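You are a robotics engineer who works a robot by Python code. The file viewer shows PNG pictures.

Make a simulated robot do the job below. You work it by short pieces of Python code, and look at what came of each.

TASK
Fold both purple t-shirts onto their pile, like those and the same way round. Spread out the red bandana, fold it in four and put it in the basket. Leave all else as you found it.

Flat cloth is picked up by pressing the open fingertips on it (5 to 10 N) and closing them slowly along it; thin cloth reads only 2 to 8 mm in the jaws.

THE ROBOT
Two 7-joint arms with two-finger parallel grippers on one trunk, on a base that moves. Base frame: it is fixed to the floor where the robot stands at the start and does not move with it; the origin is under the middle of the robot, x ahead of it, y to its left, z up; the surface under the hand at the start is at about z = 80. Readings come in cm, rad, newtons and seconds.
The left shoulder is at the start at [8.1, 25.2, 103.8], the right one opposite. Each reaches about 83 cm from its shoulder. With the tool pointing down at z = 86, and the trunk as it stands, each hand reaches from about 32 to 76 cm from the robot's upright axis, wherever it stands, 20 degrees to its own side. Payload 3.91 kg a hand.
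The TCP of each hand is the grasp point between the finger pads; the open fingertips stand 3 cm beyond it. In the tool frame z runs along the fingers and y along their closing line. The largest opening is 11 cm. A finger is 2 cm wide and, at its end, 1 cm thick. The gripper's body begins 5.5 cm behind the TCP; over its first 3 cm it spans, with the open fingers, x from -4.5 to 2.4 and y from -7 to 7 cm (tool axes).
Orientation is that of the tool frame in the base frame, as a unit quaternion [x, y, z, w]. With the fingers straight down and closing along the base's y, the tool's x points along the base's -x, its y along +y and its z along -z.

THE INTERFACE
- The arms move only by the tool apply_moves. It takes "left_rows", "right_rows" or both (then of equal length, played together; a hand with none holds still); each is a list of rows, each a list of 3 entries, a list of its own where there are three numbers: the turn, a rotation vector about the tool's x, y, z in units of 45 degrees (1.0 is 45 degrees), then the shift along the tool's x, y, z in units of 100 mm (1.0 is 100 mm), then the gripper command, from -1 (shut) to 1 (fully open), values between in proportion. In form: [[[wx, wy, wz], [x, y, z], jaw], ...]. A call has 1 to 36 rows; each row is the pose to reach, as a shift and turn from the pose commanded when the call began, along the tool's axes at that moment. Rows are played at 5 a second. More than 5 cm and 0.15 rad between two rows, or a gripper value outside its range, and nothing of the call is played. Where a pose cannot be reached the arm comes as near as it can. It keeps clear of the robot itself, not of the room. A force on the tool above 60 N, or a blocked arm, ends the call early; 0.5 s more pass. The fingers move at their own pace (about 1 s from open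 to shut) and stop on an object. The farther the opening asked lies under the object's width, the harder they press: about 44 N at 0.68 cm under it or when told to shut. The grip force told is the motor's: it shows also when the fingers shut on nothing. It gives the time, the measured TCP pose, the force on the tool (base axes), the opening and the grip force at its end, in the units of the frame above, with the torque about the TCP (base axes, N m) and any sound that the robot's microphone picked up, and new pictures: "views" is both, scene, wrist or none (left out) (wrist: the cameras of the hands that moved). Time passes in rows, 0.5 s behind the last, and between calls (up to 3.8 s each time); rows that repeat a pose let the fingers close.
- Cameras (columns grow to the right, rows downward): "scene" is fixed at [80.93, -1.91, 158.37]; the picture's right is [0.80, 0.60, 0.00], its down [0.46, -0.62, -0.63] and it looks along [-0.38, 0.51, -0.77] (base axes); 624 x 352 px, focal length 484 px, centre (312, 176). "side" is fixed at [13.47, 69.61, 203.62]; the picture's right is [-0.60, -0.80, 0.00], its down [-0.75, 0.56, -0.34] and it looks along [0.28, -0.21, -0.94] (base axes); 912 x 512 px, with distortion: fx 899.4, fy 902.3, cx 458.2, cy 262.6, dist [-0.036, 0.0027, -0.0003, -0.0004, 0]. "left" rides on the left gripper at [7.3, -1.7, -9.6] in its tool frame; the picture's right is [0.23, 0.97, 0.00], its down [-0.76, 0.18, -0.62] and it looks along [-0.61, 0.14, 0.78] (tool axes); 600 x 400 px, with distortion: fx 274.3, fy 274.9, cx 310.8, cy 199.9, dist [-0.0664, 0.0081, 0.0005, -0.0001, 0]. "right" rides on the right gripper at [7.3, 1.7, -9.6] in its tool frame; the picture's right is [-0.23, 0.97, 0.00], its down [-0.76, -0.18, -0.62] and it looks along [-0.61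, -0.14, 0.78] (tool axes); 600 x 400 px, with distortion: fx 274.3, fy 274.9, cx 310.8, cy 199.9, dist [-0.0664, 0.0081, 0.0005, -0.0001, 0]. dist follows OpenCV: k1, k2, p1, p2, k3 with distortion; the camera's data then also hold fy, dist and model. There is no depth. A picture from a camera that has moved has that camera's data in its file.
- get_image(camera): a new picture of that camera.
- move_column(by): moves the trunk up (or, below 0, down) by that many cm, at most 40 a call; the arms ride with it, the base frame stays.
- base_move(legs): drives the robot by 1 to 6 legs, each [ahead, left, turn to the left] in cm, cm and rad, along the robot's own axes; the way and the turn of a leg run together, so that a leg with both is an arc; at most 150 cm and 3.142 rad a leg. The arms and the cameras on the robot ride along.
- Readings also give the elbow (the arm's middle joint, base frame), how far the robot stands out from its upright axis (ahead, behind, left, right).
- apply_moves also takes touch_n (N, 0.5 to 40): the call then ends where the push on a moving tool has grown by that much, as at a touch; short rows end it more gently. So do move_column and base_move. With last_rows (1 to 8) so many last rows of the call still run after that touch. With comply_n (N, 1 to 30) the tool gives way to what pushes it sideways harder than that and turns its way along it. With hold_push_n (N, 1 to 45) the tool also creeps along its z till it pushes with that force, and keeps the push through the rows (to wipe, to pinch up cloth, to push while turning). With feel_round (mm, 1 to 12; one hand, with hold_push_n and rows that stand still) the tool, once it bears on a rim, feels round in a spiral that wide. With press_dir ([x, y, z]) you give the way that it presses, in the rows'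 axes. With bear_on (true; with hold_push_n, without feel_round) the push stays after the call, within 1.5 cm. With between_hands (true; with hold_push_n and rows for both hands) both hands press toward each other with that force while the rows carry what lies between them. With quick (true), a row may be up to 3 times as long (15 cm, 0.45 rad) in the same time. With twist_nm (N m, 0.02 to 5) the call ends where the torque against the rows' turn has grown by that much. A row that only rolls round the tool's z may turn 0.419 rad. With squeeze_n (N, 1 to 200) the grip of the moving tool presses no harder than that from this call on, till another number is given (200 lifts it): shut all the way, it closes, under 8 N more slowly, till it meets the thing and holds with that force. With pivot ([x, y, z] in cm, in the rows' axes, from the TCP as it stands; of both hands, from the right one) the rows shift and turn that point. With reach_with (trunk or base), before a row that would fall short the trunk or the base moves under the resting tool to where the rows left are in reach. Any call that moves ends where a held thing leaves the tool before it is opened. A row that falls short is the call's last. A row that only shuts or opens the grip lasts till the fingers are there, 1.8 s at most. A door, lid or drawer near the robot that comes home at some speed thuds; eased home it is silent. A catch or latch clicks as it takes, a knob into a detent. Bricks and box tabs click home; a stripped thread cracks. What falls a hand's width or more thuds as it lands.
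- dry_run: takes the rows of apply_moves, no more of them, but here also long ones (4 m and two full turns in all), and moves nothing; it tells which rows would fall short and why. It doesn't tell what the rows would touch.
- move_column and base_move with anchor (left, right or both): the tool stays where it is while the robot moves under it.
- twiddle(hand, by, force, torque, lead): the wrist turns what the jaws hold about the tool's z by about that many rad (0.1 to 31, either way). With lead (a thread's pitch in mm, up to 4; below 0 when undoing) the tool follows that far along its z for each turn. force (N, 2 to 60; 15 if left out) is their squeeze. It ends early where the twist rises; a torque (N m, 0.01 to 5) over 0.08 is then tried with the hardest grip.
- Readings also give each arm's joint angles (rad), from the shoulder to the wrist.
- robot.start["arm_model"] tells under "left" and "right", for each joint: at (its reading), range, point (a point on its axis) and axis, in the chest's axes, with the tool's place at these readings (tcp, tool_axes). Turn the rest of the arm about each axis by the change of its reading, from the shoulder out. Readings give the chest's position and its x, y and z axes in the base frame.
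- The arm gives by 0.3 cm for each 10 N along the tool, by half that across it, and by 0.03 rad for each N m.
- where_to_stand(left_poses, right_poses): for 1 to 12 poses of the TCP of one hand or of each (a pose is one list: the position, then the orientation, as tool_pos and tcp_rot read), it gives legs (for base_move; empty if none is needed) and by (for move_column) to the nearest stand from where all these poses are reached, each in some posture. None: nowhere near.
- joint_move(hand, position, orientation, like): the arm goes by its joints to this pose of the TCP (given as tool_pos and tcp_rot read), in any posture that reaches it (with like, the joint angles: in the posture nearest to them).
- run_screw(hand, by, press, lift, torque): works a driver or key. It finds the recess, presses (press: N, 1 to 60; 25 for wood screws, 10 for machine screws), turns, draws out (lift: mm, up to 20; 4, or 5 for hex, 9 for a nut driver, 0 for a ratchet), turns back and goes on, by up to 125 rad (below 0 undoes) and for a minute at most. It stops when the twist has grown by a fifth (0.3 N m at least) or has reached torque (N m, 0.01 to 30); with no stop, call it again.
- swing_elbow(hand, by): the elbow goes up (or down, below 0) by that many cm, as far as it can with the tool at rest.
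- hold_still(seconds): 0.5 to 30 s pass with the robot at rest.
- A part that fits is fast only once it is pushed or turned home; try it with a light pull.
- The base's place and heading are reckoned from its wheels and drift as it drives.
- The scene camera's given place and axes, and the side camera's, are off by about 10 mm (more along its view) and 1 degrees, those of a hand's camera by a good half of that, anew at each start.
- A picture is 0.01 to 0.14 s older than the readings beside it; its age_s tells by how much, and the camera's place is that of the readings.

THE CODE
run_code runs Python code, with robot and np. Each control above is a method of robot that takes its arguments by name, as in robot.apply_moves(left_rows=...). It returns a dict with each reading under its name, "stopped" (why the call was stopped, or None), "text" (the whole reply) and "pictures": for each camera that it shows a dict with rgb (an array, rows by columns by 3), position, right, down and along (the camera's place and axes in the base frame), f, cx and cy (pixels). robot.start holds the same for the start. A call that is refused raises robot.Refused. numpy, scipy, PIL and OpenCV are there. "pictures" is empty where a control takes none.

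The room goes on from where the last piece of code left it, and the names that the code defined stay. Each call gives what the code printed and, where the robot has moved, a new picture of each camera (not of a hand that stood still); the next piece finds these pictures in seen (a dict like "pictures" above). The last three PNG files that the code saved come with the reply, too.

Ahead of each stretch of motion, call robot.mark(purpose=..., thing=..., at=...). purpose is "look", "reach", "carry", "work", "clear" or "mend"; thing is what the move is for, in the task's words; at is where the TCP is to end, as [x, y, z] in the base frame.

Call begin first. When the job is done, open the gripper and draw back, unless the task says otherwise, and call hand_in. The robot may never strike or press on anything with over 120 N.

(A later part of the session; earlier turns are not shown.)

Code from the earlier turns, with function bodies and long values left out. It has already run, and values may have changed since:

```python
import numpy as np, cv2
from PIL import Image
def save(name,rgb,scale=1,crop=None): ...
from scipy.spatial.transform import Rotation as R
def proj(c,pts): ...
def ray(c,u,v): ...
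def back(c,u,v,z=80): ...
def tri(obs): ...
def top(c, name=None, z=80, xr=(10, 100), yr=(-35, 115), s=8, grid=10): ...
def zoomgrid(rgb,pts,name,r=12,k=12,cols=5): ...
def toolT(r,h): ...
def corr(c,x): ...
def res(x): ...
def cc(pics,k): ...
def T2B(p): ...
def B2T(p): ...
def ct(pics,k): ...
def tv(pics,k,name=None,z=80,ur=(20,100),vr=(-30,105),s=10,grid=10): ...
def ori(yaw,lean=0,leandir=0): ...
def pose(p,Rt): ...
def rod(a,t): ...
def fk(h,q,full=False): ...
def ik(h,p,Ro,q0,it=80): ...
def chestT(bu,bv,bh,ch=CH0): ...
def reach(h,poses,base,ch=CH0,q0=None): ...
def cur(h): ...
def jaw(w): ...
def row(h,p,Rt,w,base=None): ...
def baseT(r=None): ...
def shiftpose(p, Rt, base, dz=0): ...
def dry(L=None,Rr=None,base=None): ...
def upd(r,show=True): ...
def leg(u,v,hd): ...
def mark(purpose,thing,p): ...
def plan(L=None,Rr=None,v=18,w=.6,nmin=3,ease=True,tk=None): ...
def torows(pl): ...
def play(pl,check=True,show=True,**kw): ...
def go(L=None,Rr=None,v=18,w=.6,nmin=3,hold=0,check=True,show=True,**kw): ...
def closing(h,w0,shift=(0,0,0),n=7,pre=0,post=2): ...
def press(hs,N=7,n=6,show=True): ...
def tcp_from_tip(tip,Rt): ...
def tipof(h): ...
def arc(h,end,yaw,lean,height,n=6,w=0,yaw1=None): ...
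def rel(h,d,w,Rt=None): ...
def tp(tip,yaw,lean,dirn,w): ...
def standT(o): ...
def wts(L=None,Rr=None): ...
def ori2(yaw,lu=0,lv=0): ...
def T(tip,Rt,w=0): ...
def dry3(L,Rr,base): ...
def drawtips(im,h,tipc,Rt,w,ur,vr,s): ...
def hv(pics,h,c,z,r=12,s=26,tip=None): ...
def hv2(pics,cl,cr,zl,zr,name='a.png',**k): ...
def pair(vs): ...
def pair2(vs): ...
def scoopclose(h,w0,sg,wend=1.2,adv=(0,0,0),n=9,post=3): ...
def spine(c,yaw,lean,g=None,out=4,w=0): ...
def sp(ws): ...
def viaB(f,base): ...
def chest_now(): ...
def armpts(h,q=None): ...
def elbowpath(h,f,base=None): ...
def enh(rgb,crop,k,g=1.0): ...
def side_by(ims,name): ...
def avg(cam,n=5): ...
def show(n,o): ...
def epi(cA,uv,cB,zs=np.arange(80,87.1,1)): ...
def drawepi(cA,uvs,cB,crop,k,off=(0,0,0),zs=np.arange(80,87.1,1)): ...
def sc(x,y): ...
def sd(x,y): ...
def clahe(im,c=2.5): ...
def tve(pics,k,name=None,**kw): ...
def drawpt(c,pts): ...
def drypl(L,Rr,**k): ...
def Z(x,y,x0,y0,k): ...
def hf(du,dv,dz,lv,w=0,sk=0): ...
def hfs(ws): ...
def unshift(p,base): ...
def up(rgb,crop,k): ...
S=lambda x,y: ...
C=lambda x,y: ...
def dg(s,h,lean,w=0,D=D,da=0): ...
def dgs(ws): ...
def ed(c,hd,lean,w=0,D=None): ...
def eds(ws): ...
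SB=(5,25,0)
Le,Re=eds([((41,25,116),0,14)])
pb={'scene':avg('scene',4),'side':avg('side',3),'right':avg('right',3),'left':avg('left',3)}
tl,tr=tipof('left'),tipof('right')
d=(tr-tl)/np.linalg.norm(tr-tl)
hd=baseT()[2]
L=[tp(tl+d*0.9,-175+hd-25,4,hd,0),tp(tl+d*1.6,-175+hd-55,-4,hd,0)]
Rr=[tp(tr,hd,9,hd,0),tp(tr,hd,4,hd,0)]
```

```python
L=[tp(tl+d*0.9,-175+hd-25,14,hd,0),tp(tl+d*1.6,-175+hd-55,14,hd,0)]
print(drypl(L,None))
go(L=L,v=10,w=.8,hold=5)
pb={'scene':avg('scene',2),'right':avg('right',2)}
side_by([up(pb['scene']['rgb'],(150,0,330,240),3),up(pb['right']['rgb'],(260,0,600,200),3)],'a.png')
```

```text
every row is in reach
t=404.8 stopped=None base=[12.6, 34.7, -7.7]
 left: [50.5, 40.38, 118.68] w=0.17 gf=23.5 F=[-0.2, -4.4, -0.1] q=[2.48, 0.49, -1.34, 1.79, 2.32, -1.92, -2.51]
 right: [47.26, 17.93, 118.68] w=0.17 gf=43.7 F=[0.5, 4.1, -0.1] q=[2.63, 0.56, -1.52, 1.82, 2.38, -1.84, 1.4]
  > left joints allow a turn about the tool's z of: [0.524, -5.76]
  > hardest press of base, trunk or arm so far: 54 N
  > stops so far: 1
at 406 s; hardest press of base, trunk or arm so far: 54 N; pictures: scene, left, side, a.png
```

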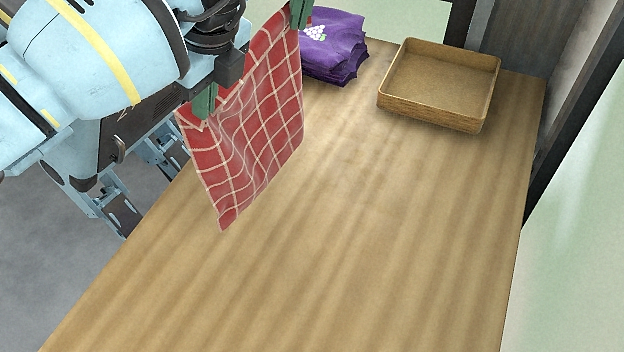

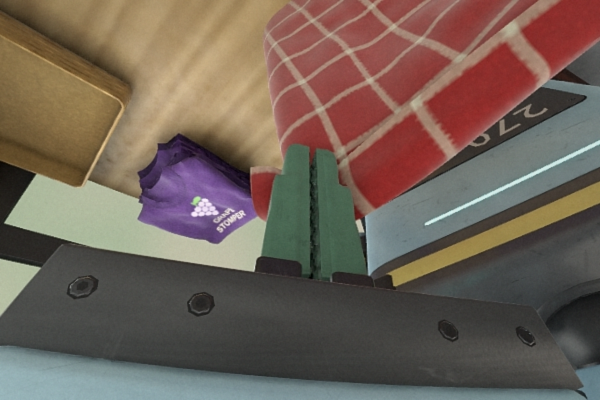

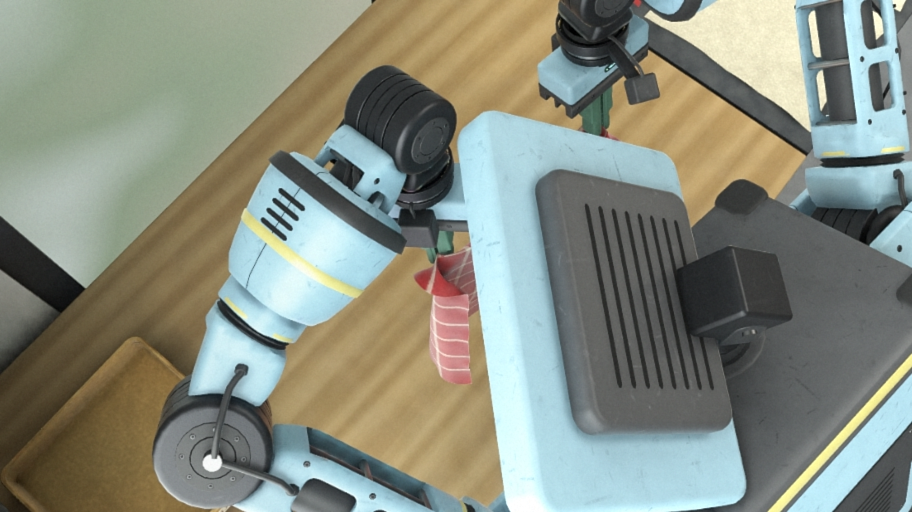

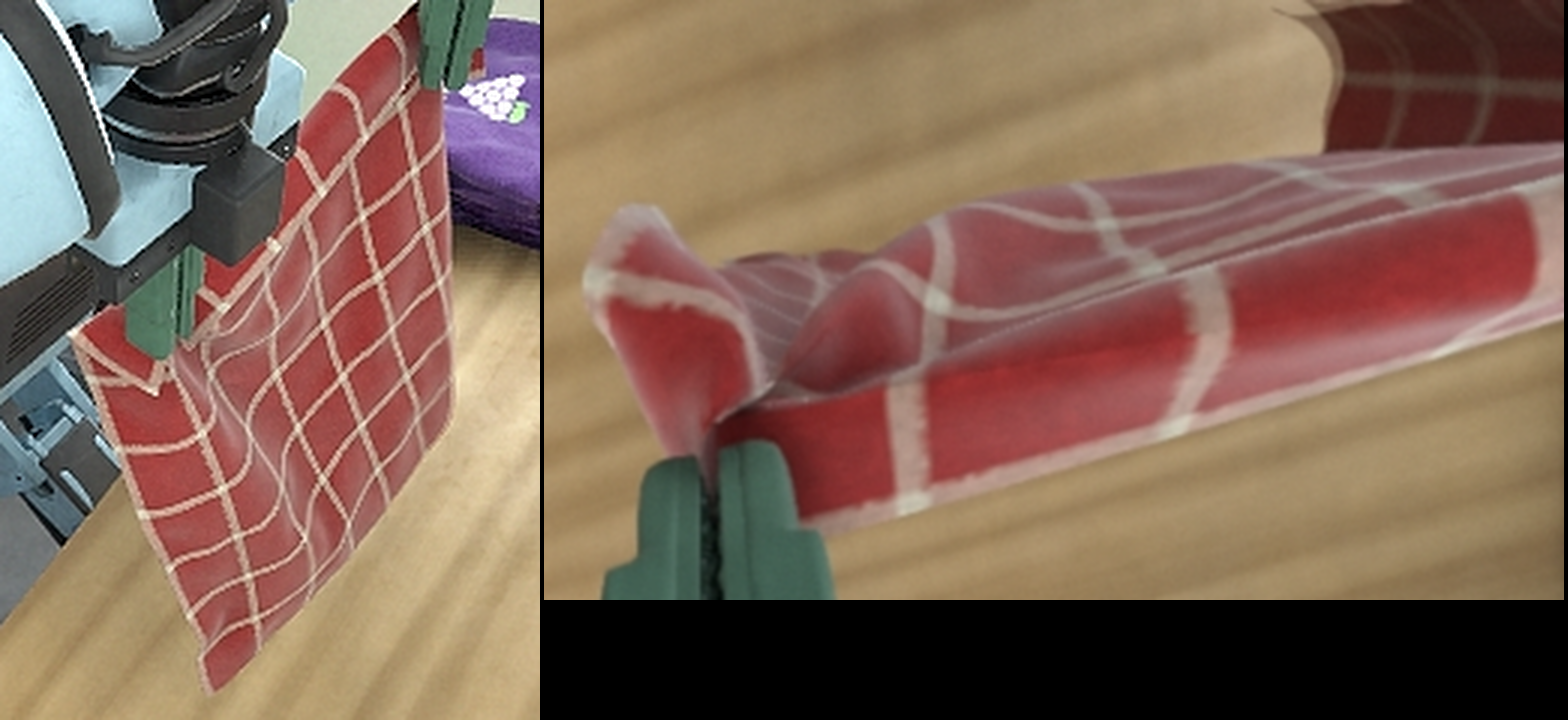

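```python
SB=(5,27,0)
mark('work','red bandana (spread)',(72.5,35,84))
upd(robot.base_move(legs=[leg(*SB)]))
print(tipof('left'),tipof('right'))
def ed2(c,lean,dy,w=0,D0=24.2):
    c=np.array(c,float);D=D0-1.7*dy/55
    return tp(c+[0,D-12.15,-.25],-175-dy,lean,0,w),tp(c+[0,-12.15,.2],0,lean,0,w)
def ed2s(ws):
    a=[ed2(*w) for w in ws];return [x[0] for x in a],[x[1] for x in a]
L,Rr=ed2s([((41.5,27,113),14,55),((43.5,25.8,109.5),14,55),((50,23.5,103),10,50),((60,22.5,93),5,30),((69,22.5,84.3),0,8),((73,22.5,81.3),-3,0)])
print(drypl(L,Rr,v=12))
```

```text
t=407.3 stopped=None base=[5.6, 27.2, -0.1]
 left: [41.86, 37.53, 118.7] w=0.17 gf=23.2 F=[0.2, -4.5, -0.2] q=[2.48, 0.49, -1.34, 1.79, 2.32, -1.92, -2.51]
 right: [41.66, 14.85, 118.69] w=0.17 gf=44.1 F=[0.0, 3.9, 0.0] q=[2.63, 0.56, -1.52, 1.82, 2.38, -1.84, 1.4]
  > hardest press of base, trunk or arm so far: 54 N
  > stops so far: 1
[ 41.13164194  37.54398731 115.78987466] [ 40.940831    14.84585743 115.77778599]
every row is in reach
at 408 s; hardest press of base, trunk or arm so far: 54 N; pictures: scene, right, left, side
```

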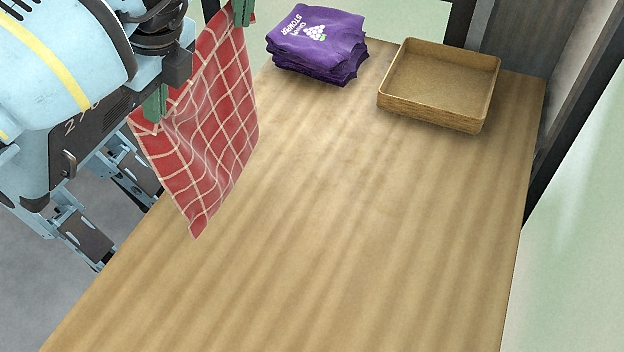

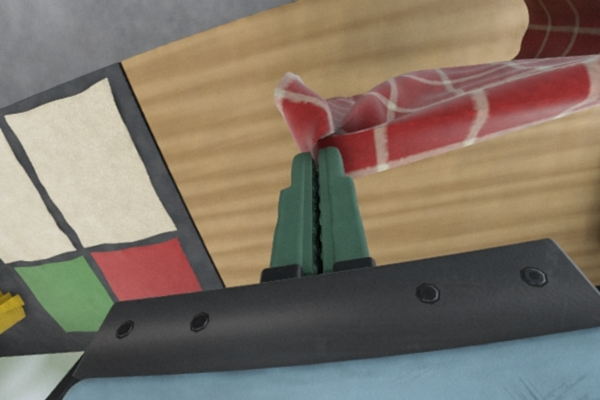

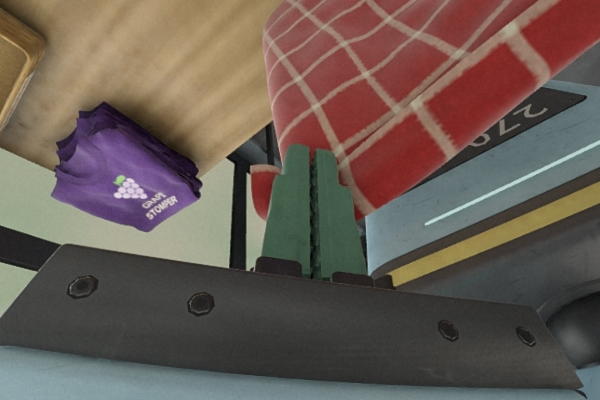

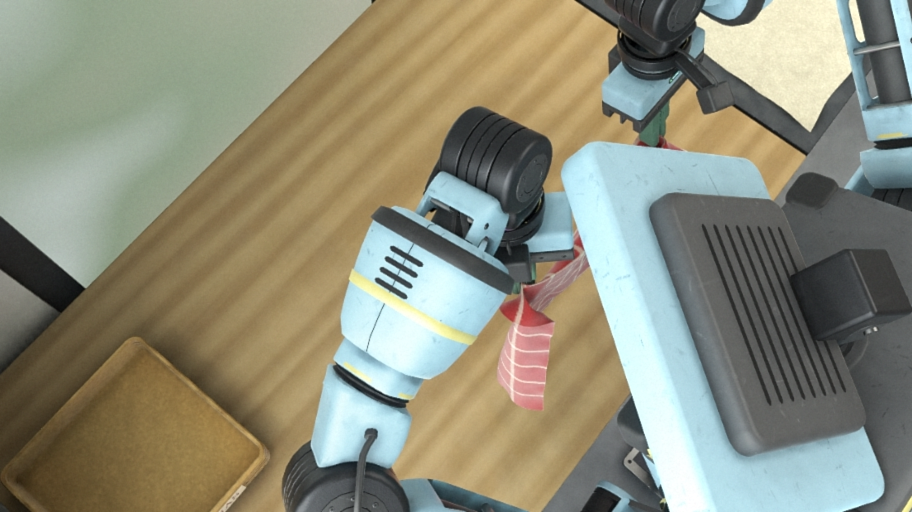

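```python
go(L=L,Rr=Rr,v=12,hold=1)
pb={'scene':avg('scene',3),'side':avg('side',3)}
side_by([np.array(tv(pb,k,z=80.1,ur=(28,82),vr=(-2,50),s=13,grid=5)) for k in('scene','side')],'a.png')
```

```text
t=416.2 stopped=None base=[5.5, 27.2, -0.1]
 left: [72.81, 34.61, 83.96] w=0.17 gf=23.3 F=[0.2, -1.0, 0.3] q=[1.92, -0.02, -1.7, 0.55, 1.59, -1.35, -2.48]
 right: [72.91, 10.33, 84.52] w=0.2 gf=44.0 F=[-0.2, 0.3, -0.1] q=[1.97, 0.24, -1.76, 0.8, 1.63, -1.32, 0.56]
  > left joints allow a turn about the tool's z of: [0.524, -5.411]
  > right joints allow a turn about the tool's z of: [2.443, -3.491]
  > hardest press of base, trunk or arm so far: 54 N
  > stops so far: 1
at 416 s; hardest press of base, trunk or arm so far: 54 N; pictures: scene, right, left, side, a.png
```

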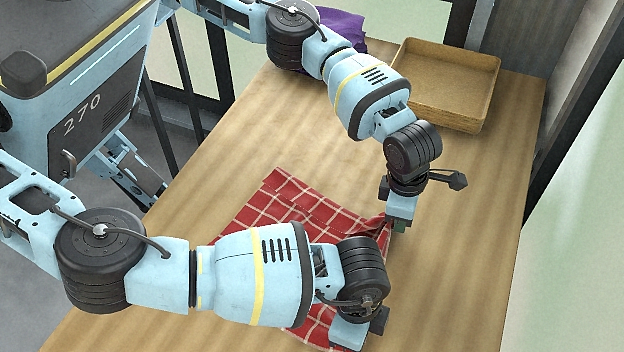

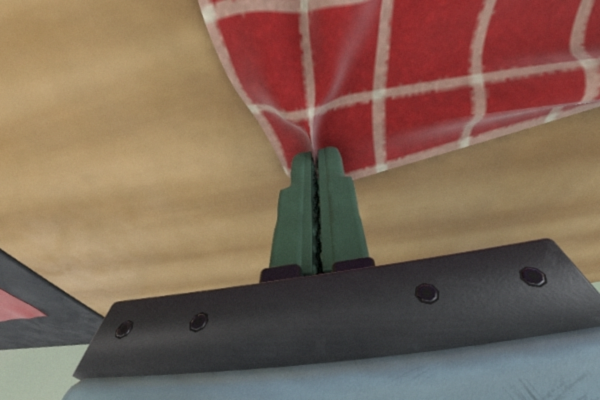

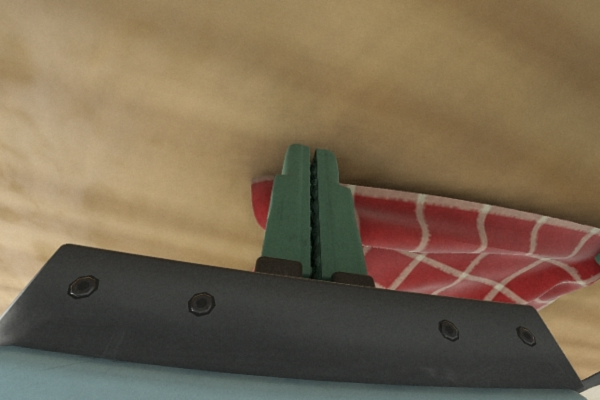

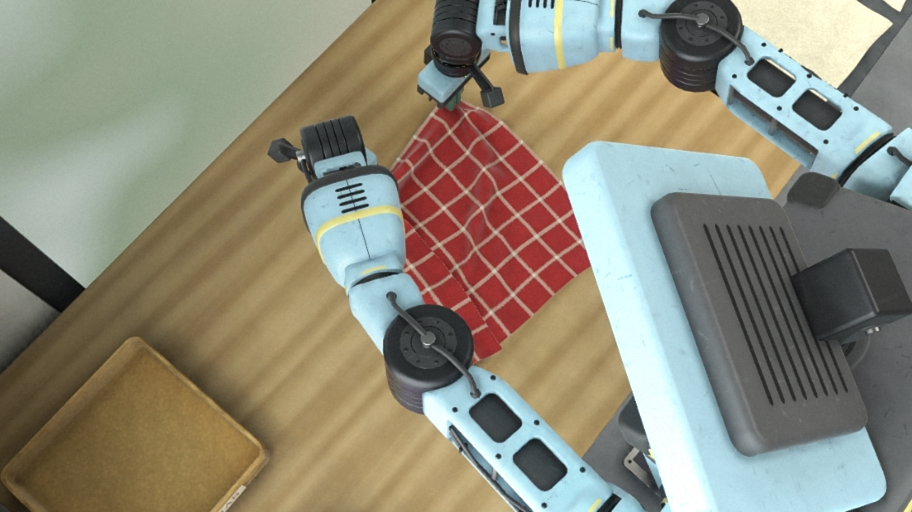

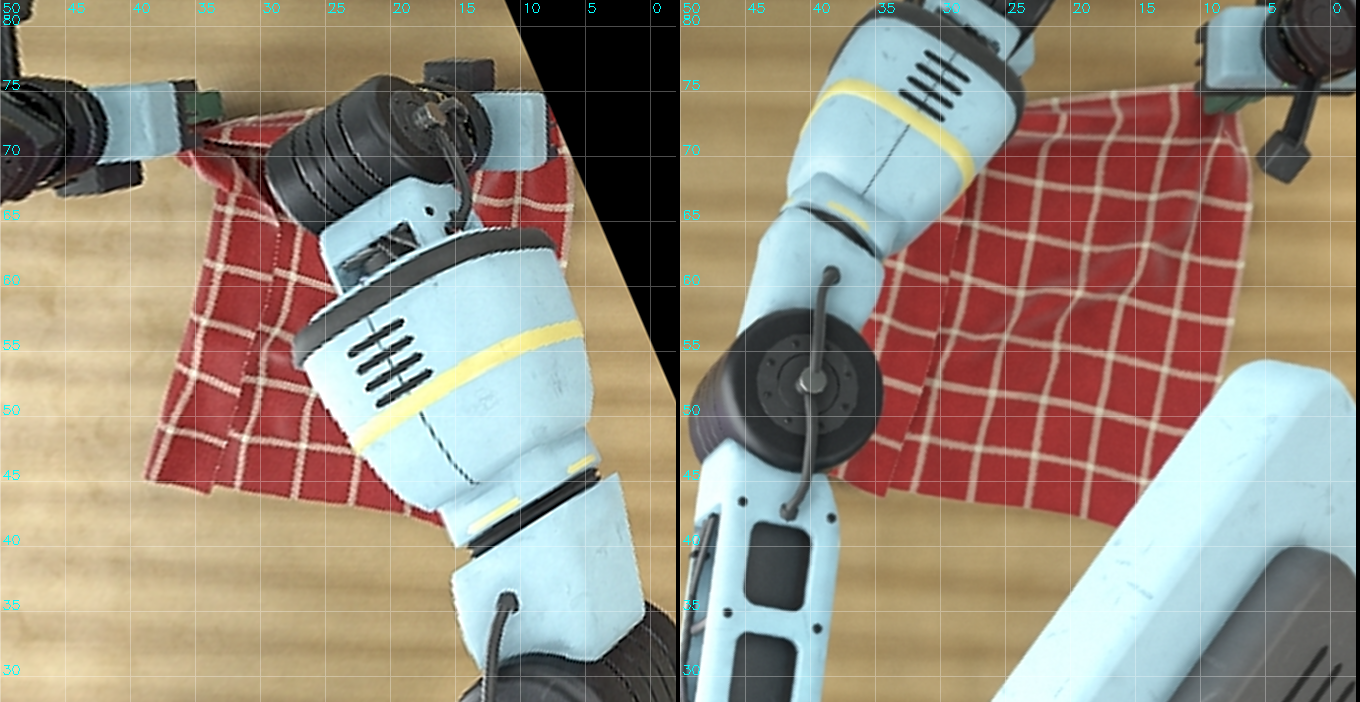

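```python
L=[tp((77,34.0,81.4),-178,18,180,0),tp((77.3,34.2,81.2),-178,19,180,2.6),tp((77.3,36,84),-170,19,180,3.2),tp((73,42,90),-150,10,180,3.2)]
print(drypl(L,None))
mark('work','red bandana (spread)',(72.5,42,93))
r=play(plan(L,None,tk=[0,.8,1.4,1.9,2.8]))
pb={'scene':avg('scene',3),'side':avg('side',3),'left':avg('left',3)}
side_by([np.array(tv(pb,k,z=80.1,ur=(28,86),vr=(-2,50),s=13,grid=5)) for k in('scene','side')],'a.png')
```

```text
every row is in reach
t=419.7 stopped=None base=[5.5, 27.2, -0.1]
 left: [72.46, 41.96, 93.0] w=3.17 gf=0.0 F=[-0.1, -0.3, 0.0] q=[2.12, 0.32, -1.75, 1.06, 1.59, -1.34, -1.87]
 right: [72.9, 10.34, 84.51] w=0.2 gf=43.9 F=[0.2, -0.0, -0.3] q=[1.97, 0.24, -1.76, 0.8, 1.63, -1.32, 0.57]
  > left joints allow a turn about the tool's z of: [1.047, -4.887]
  > hardest press of base, trunk or arm so far: 54 N
  > stops so far: 1
at 420 s; hardest press of base, trunk or arm so far: 54 N; pictures: scene, left, side, a.png
```

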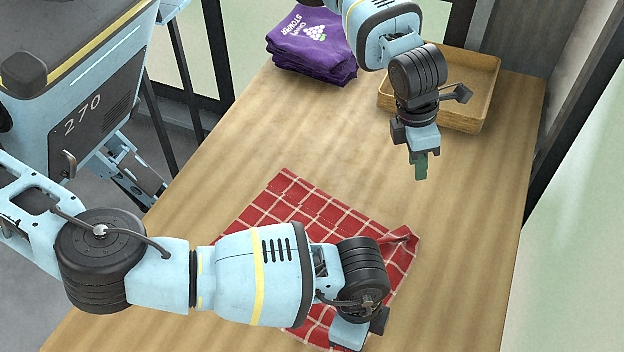

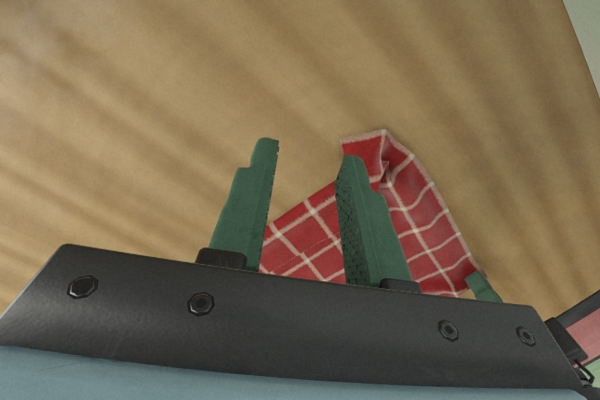

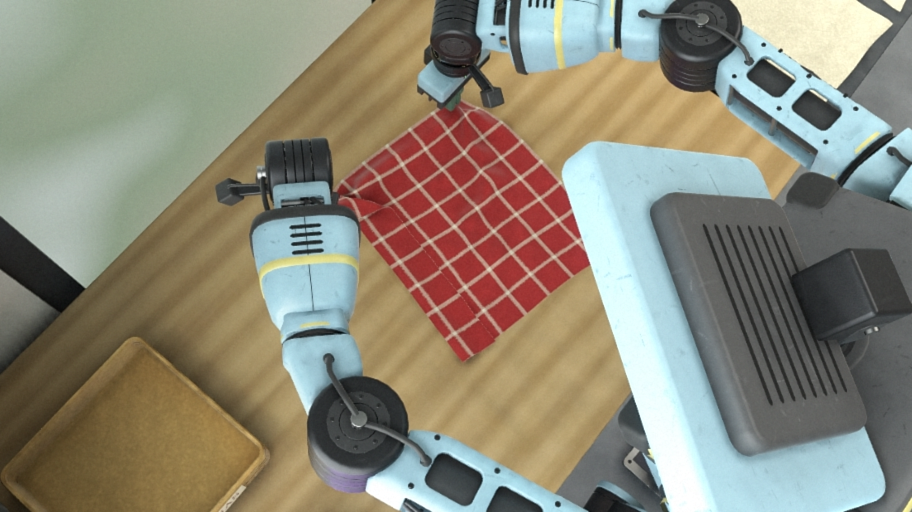

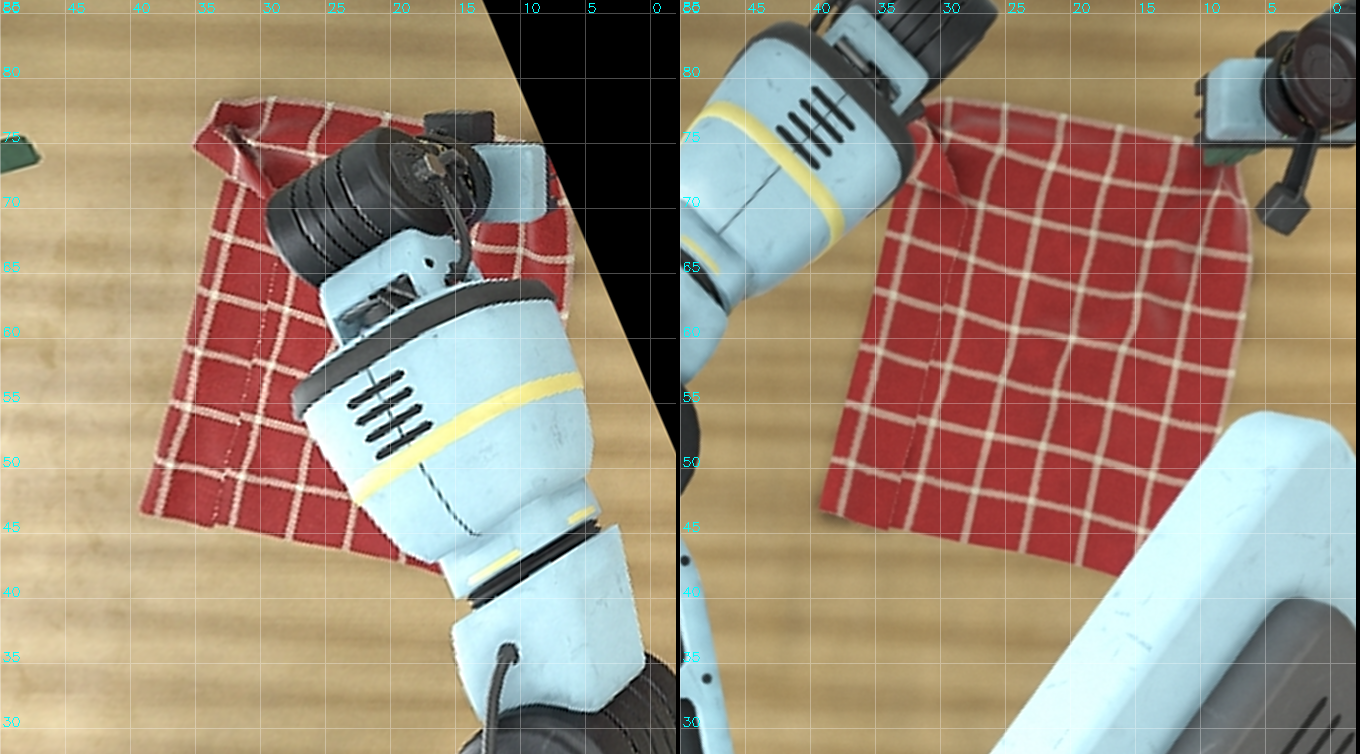

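```python
side_by([up(pb['left']['rgb'],(320,110,450,220),6),up(pb['scene']['rgb'],(365,210,435,270),9)],'a.png')
Image.fromarray(up(pb['side']['rgb'],(325,165,405,240),9)).save('b.png')
```

```text
at 420 s; hardest press of base, trunk or arm so far: 54 N; pictures: a.png, b.png
```

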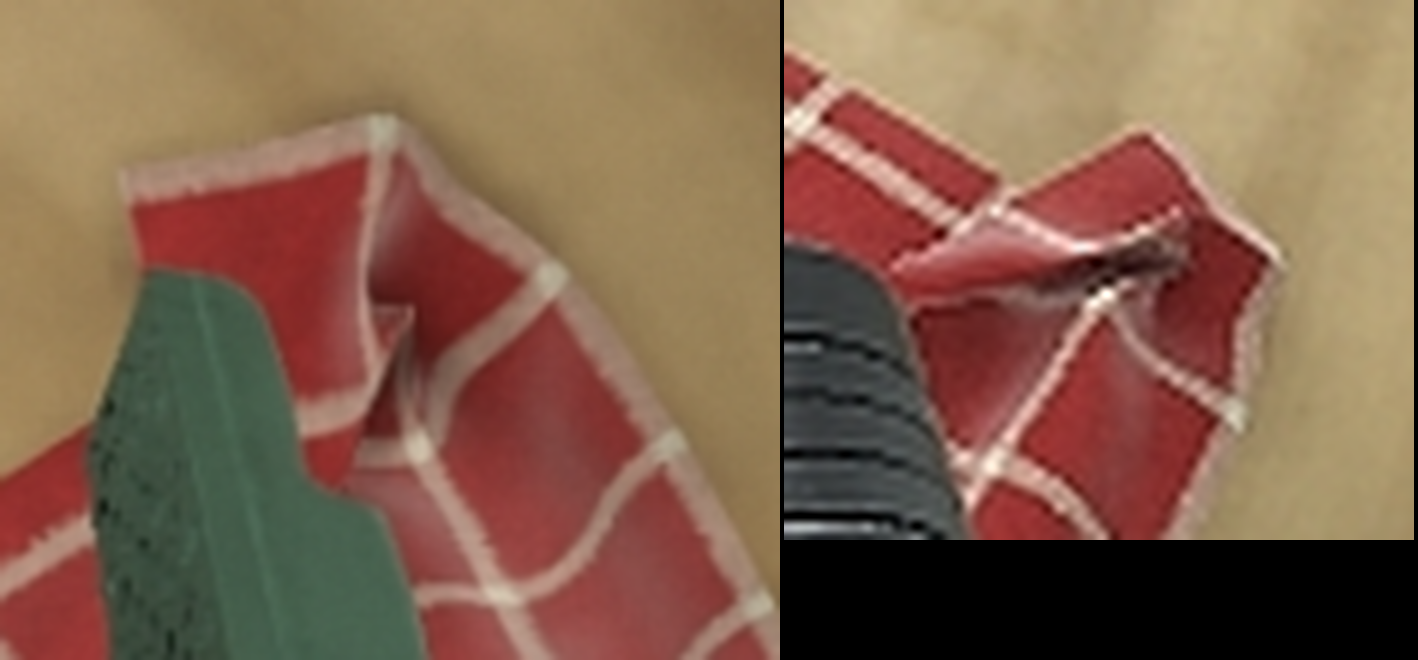

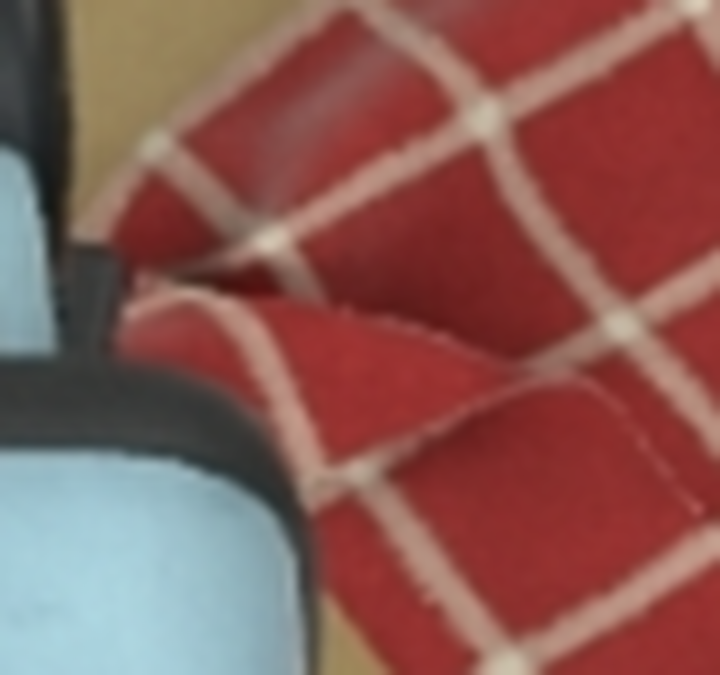

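```python
cl,cc_,cs=ct(pb,'left'),ct(pb,'scene'),ct(pb,'side')
Lz=lambda x,y:Z(x,y,320,110,6);Cz=lambda x,y:Z(x-784,y,365,210,9);Sz=lambda x,y:Z(x,y,325,165,9)
print('x2 true',tri([(cc_,*Cz(1238,412)),(cs,*Sz(155,145))]),'left',back(cl,*Lz(548,275),79.7))
pt=tri([(cc_,*Cz(1238,412)),(cs,*Sz(155,145))])[0];dr=back(cl,*Lz(548,275),pt[2]-.4)-pt;print(dr)
print('plain1',tri([(cc_,*Cz(995,210)),(cs,*Sz(360,472))]))
c2=dict(cc_);c2['position']=np.array(cc_['position'])+dr
print('B',tri([(cl,*Lz(120,170)),(c2,*Cz(1148,128))]))
print('x1',tri([(cl,*Lz(385,122)),(c2,*Cz(1280,258))]))
print('ridge',tri([(cl,*Lz(372,385)),(c2,*Cz(1085,252))]))
Image.fromarray(hv(pb,'left',(75,34),80,r=8,s=44)).save('a.png')
```

```text
x2 true (array([78.45873878, 29.28945053, 79.92527702]), [np.float64(0.014272035274943242), np.float64(0.014272035274930442)]) left [77.38857914 30.9927628  79.7       ]
[-1.06374753  1.58300727 -0.4       ]
plain1 (array([72.09003029, 31.7283731 , 80.20250147]), [np.float64(0.3043555584618549), np.float64(0.30435555846184353)])
B (array([73.83491096, 37.28242902, 79.12177298]), [np.float64(0.14957503056985574), np.float64(0.1495750305699004)])
x1 (array([77.21607161, 34.89768034, 79.51861147]), [np.float64(0.011694312137878957), np.float64(0.011694312137861432)])
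ridge (array([73.89257738, 32.47882498, 80.84408716]), [np.float64(0.4626621366236997), np.float64(0.46266213662371647)])
at 420 s; hardest press of base, trunk or arm so far: 54 N; pictures: a.png
```

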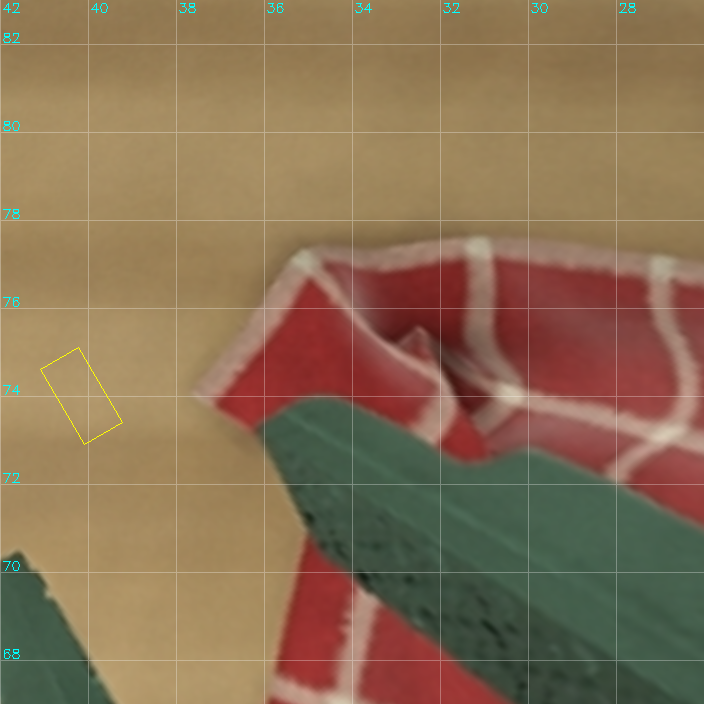

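```python
mark('work','red bandana (spread)',(75.6,37.6,82.7))
L=[tp((74.2,37.5,84),-128,11,170,0),tp((74.7,35.5,80.45),-120,11,170,0)]
sw=[tp(np.array([77.1,35.0,0])+R.from_euler('z',-a,degrees=True).apply([-2.4,0.5,0])+[0,0.3*a/63,79.75],-120-a,11,170,0) for a in (21,42,63)]
print(drypl(L+sw,None))
go(L=L,v=12,show=False)
press(['left'],3,5);print(tipof('left'))
dz=tipof('left')[2]-79.75
sw=[(a[0]+[0,0,dz],a[1],a[2]) for a in sw]
r=play(plan(sw,None,v=6,w=.6),check=False,hold_push_n=3)
pb={'scene':avg('scene',3),'side':avg('side',3),'left':avg('left',3)}
side_by([np.array(tv(pb,k,z=80.1,ur=(28,86),vr=(-2,50),s=13,grid=5)) for k in('scene','side')],'a.png')
```

```text
every row is in reach
t=422.9 stopped=None base=[5.5, 27.2, -0.1]
 left: [74.33, 35.58, 82.76] w=0.0 gf=33.7 F=[0.1, -0.2, 0.2] q=[1.92, 0.08, -1.73, 0.73, 1.5, -1.18, -1.4]
 right: [72.9, 10.35, 84.51] w=0.2 gf=43.5 F=[-0.0, -0.1, -0.3] q=[1.97, 0.24, -1.76, 0.8, 1.63, -1.32, 0.57]
  > left joints allow a turn about the tool's z of: [1.571, -4.363]
  > hardest press of base, trunk or arm so far: 54 N
  > stops so far: 1
[74.90884316 35.48865281 79.81753389]
t=425.8 stopped=None base=[5.5, 27.2, -0.1]
 left: [75.95, 37.77, 82.53] w=0.0 gf=34.1 F=[-0.0, -0.1, 2.5] q=[1.88, 0.05, -1.65, 0.57, 1.49, -1.2, -2.65]
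 right: [72.9, 10.35, 84.53] w=0.2 gf=43.7 F=[0.2, -0.0, -0.2] q=[1.97, 0.24, -1.76, 0.8, 1.63, -1.32, 0.57]
  > left joints allow a turn about the tool's z of: [0.349, -5.585]
  > hardest press of base, trunk or arm so far: 54 N
  > stops so far: 1
at 426 s; hardest press of base, trunk or arm so far: 54 N; pictures: scene, left, side, a.png
```

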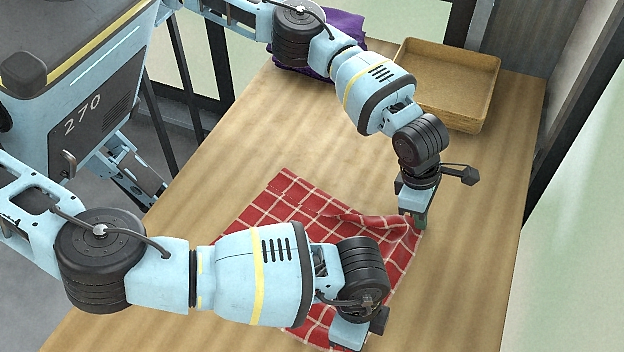

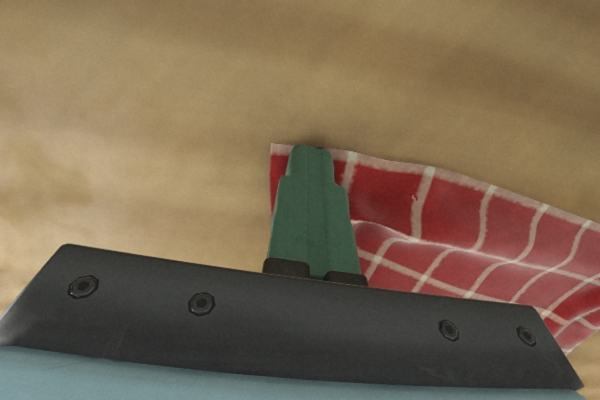

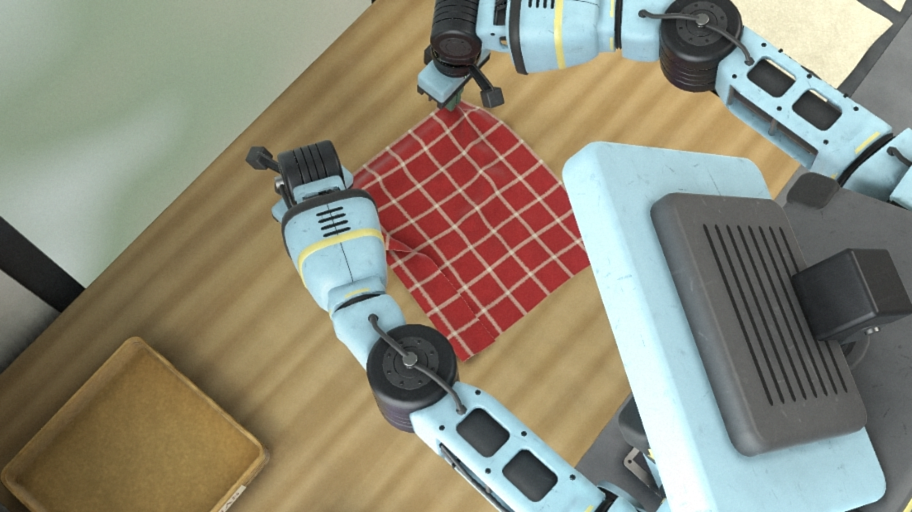

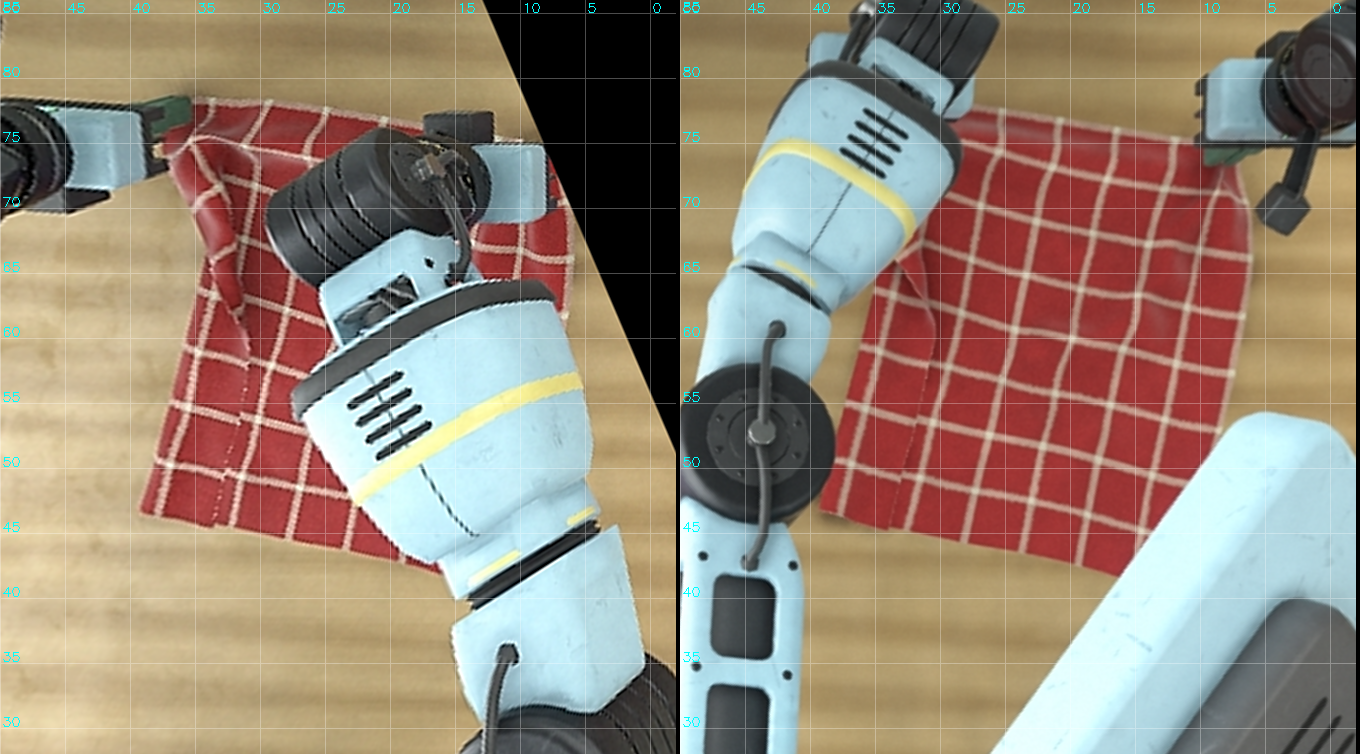

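```python
z1=lambda u:79.47+(79-u)*.009
L=[tp((76.3,37.5,82),-180,11,170,0),T((72,31.5,84),ori2(-165,-4)),T((67.5,29.6,81.5),ori2(-150)),T((67,29.8,z1(67)+.4),ori2(-148))]
sw=[T((65,33.5,z1(65)+.4),ori2(-148)),T((61.5,36.0,z1(61)+.4),ori2(-146)),T((54,38.2,z1(54)+.4),ori2(-143))]
print(drypl(L+sw,None))
mark('work','red bandana (spread)',(54,38.2,83.1))
go(L=L,v=12,show=False)
go(L=sw,v=8,hold=1)
pb={'scene':avg('scene',3),'side':avg('side',3),'left':avg('left',3)}
side_by([np.array(tv(pb,k,z=80.1,ur=(28,86),vr=(-2,50),s=13,grid=5)) for k in('scene','side')],'a.png')
```

```text
every row is in reach
t=430.7 stopped=None base=[5.5, 27.2, -0.1]
 left: [54.04, 38.18, 83.1] w=0.0 gf=33.8 F=[0.1, -0.7, 0.4] q=[1.93, 0.51, -1.73, 1.75, 1.43, -1.38, -1.23]
 right: [72.91, 10.36, 84.53] w=0.2 gf=43.8 F=[0.0, -0.3, -0.2] q=[1.97, 0.24, -1.76, 0.8, 1.63, -1.32, 0.57]
  > left joints allow a turn about the tool's z of: [1.745, -4.538]
  > hardest press of base, trunk or arm so far: 54 N
  > stops so far: 1
at 431 s; hardest press of base, trunk or arm so far: 54 N; pictures: scene, left, side, a.png
```

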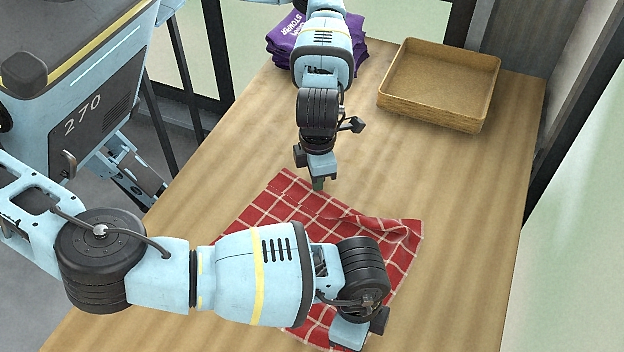

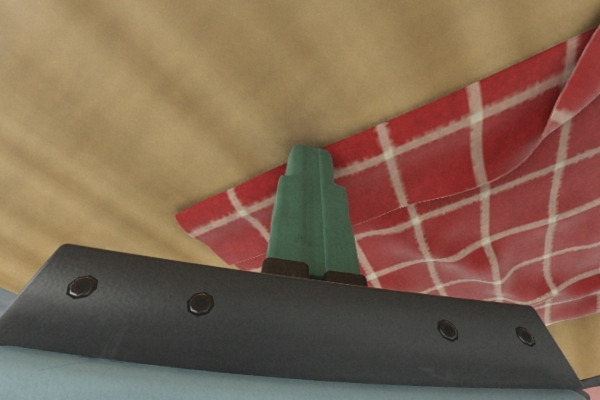

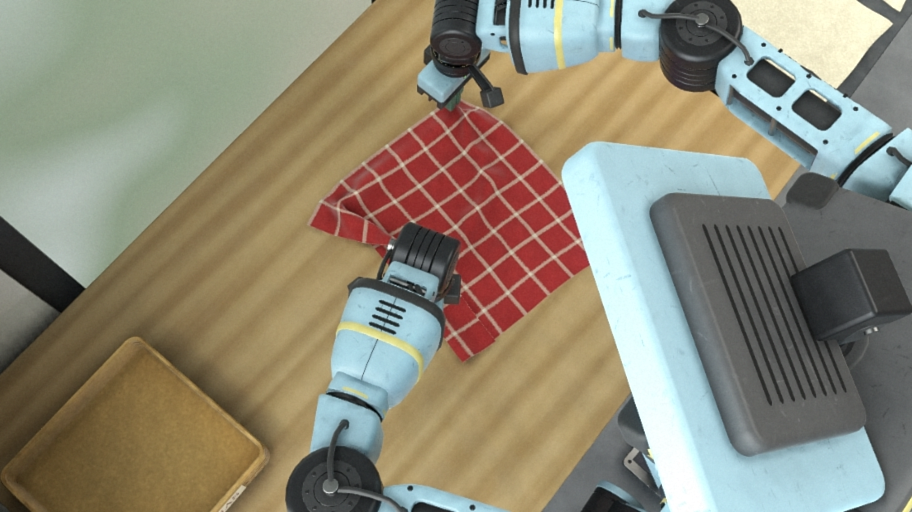

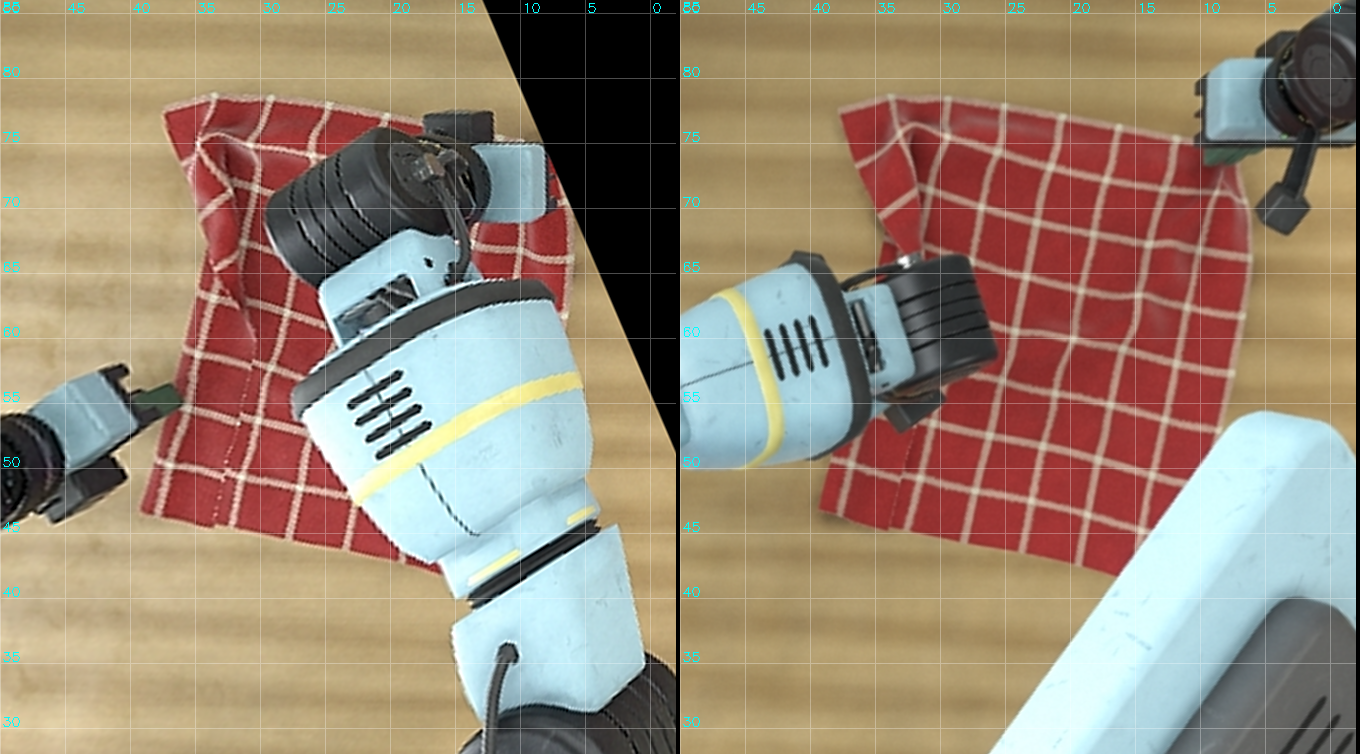

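```python
mark('mend','red bandana (folded side)',(61.5,33,88))
go(L=[T((54.5,38,82.5),ori2(-146),1.5),T((60.5,33.3,85),ori2(-170),3.6)],v=12,hold=1)
pb2={'scene':avg('scene',4),'side':avg('side',3),'left':avg('left',3)}
Image.fromarray(np.hstack([hv(pb2,'left',(62,34),80.2,r=8,s=40),hv(pb2,'left',(62,34),81.5,r=8,s=40)])).save('a.png')
side_by([up(pb2['left']['rgb'],(200,20,440,260),3),up(pb['scene']['rgb'],(305,190,400,250),8)],'b.png')
```

```text
t=432.8 stopped=None base=[5.5, 27.2, -0.1]
 left: [60.53, 33.29, 87.99] w=3.7 gf=0.1 F=[0.4, -0.5, 0.1] q=[2.01, 0.3, -1.68, 1.42, 1.54, -1.45, -1.84]
 right: [72.91, 10.36, 84.53] w=0.2 gf=43.9 F=[0.3, -0.3, -0.2] q=[1.99, 0.23, -1.8, 0.8, 1.67, -1.31, 0.57]
  > left joints allow a turn about the tool's z of: [1.047, -4.887]
  > hardest press of base, trunk or arm so far: 54 N
  > stops so far: 1
at 433 s; hardest press of base, trunk or arm so far: 54 N; pictures: scene, left, side, a.png, b.png
```

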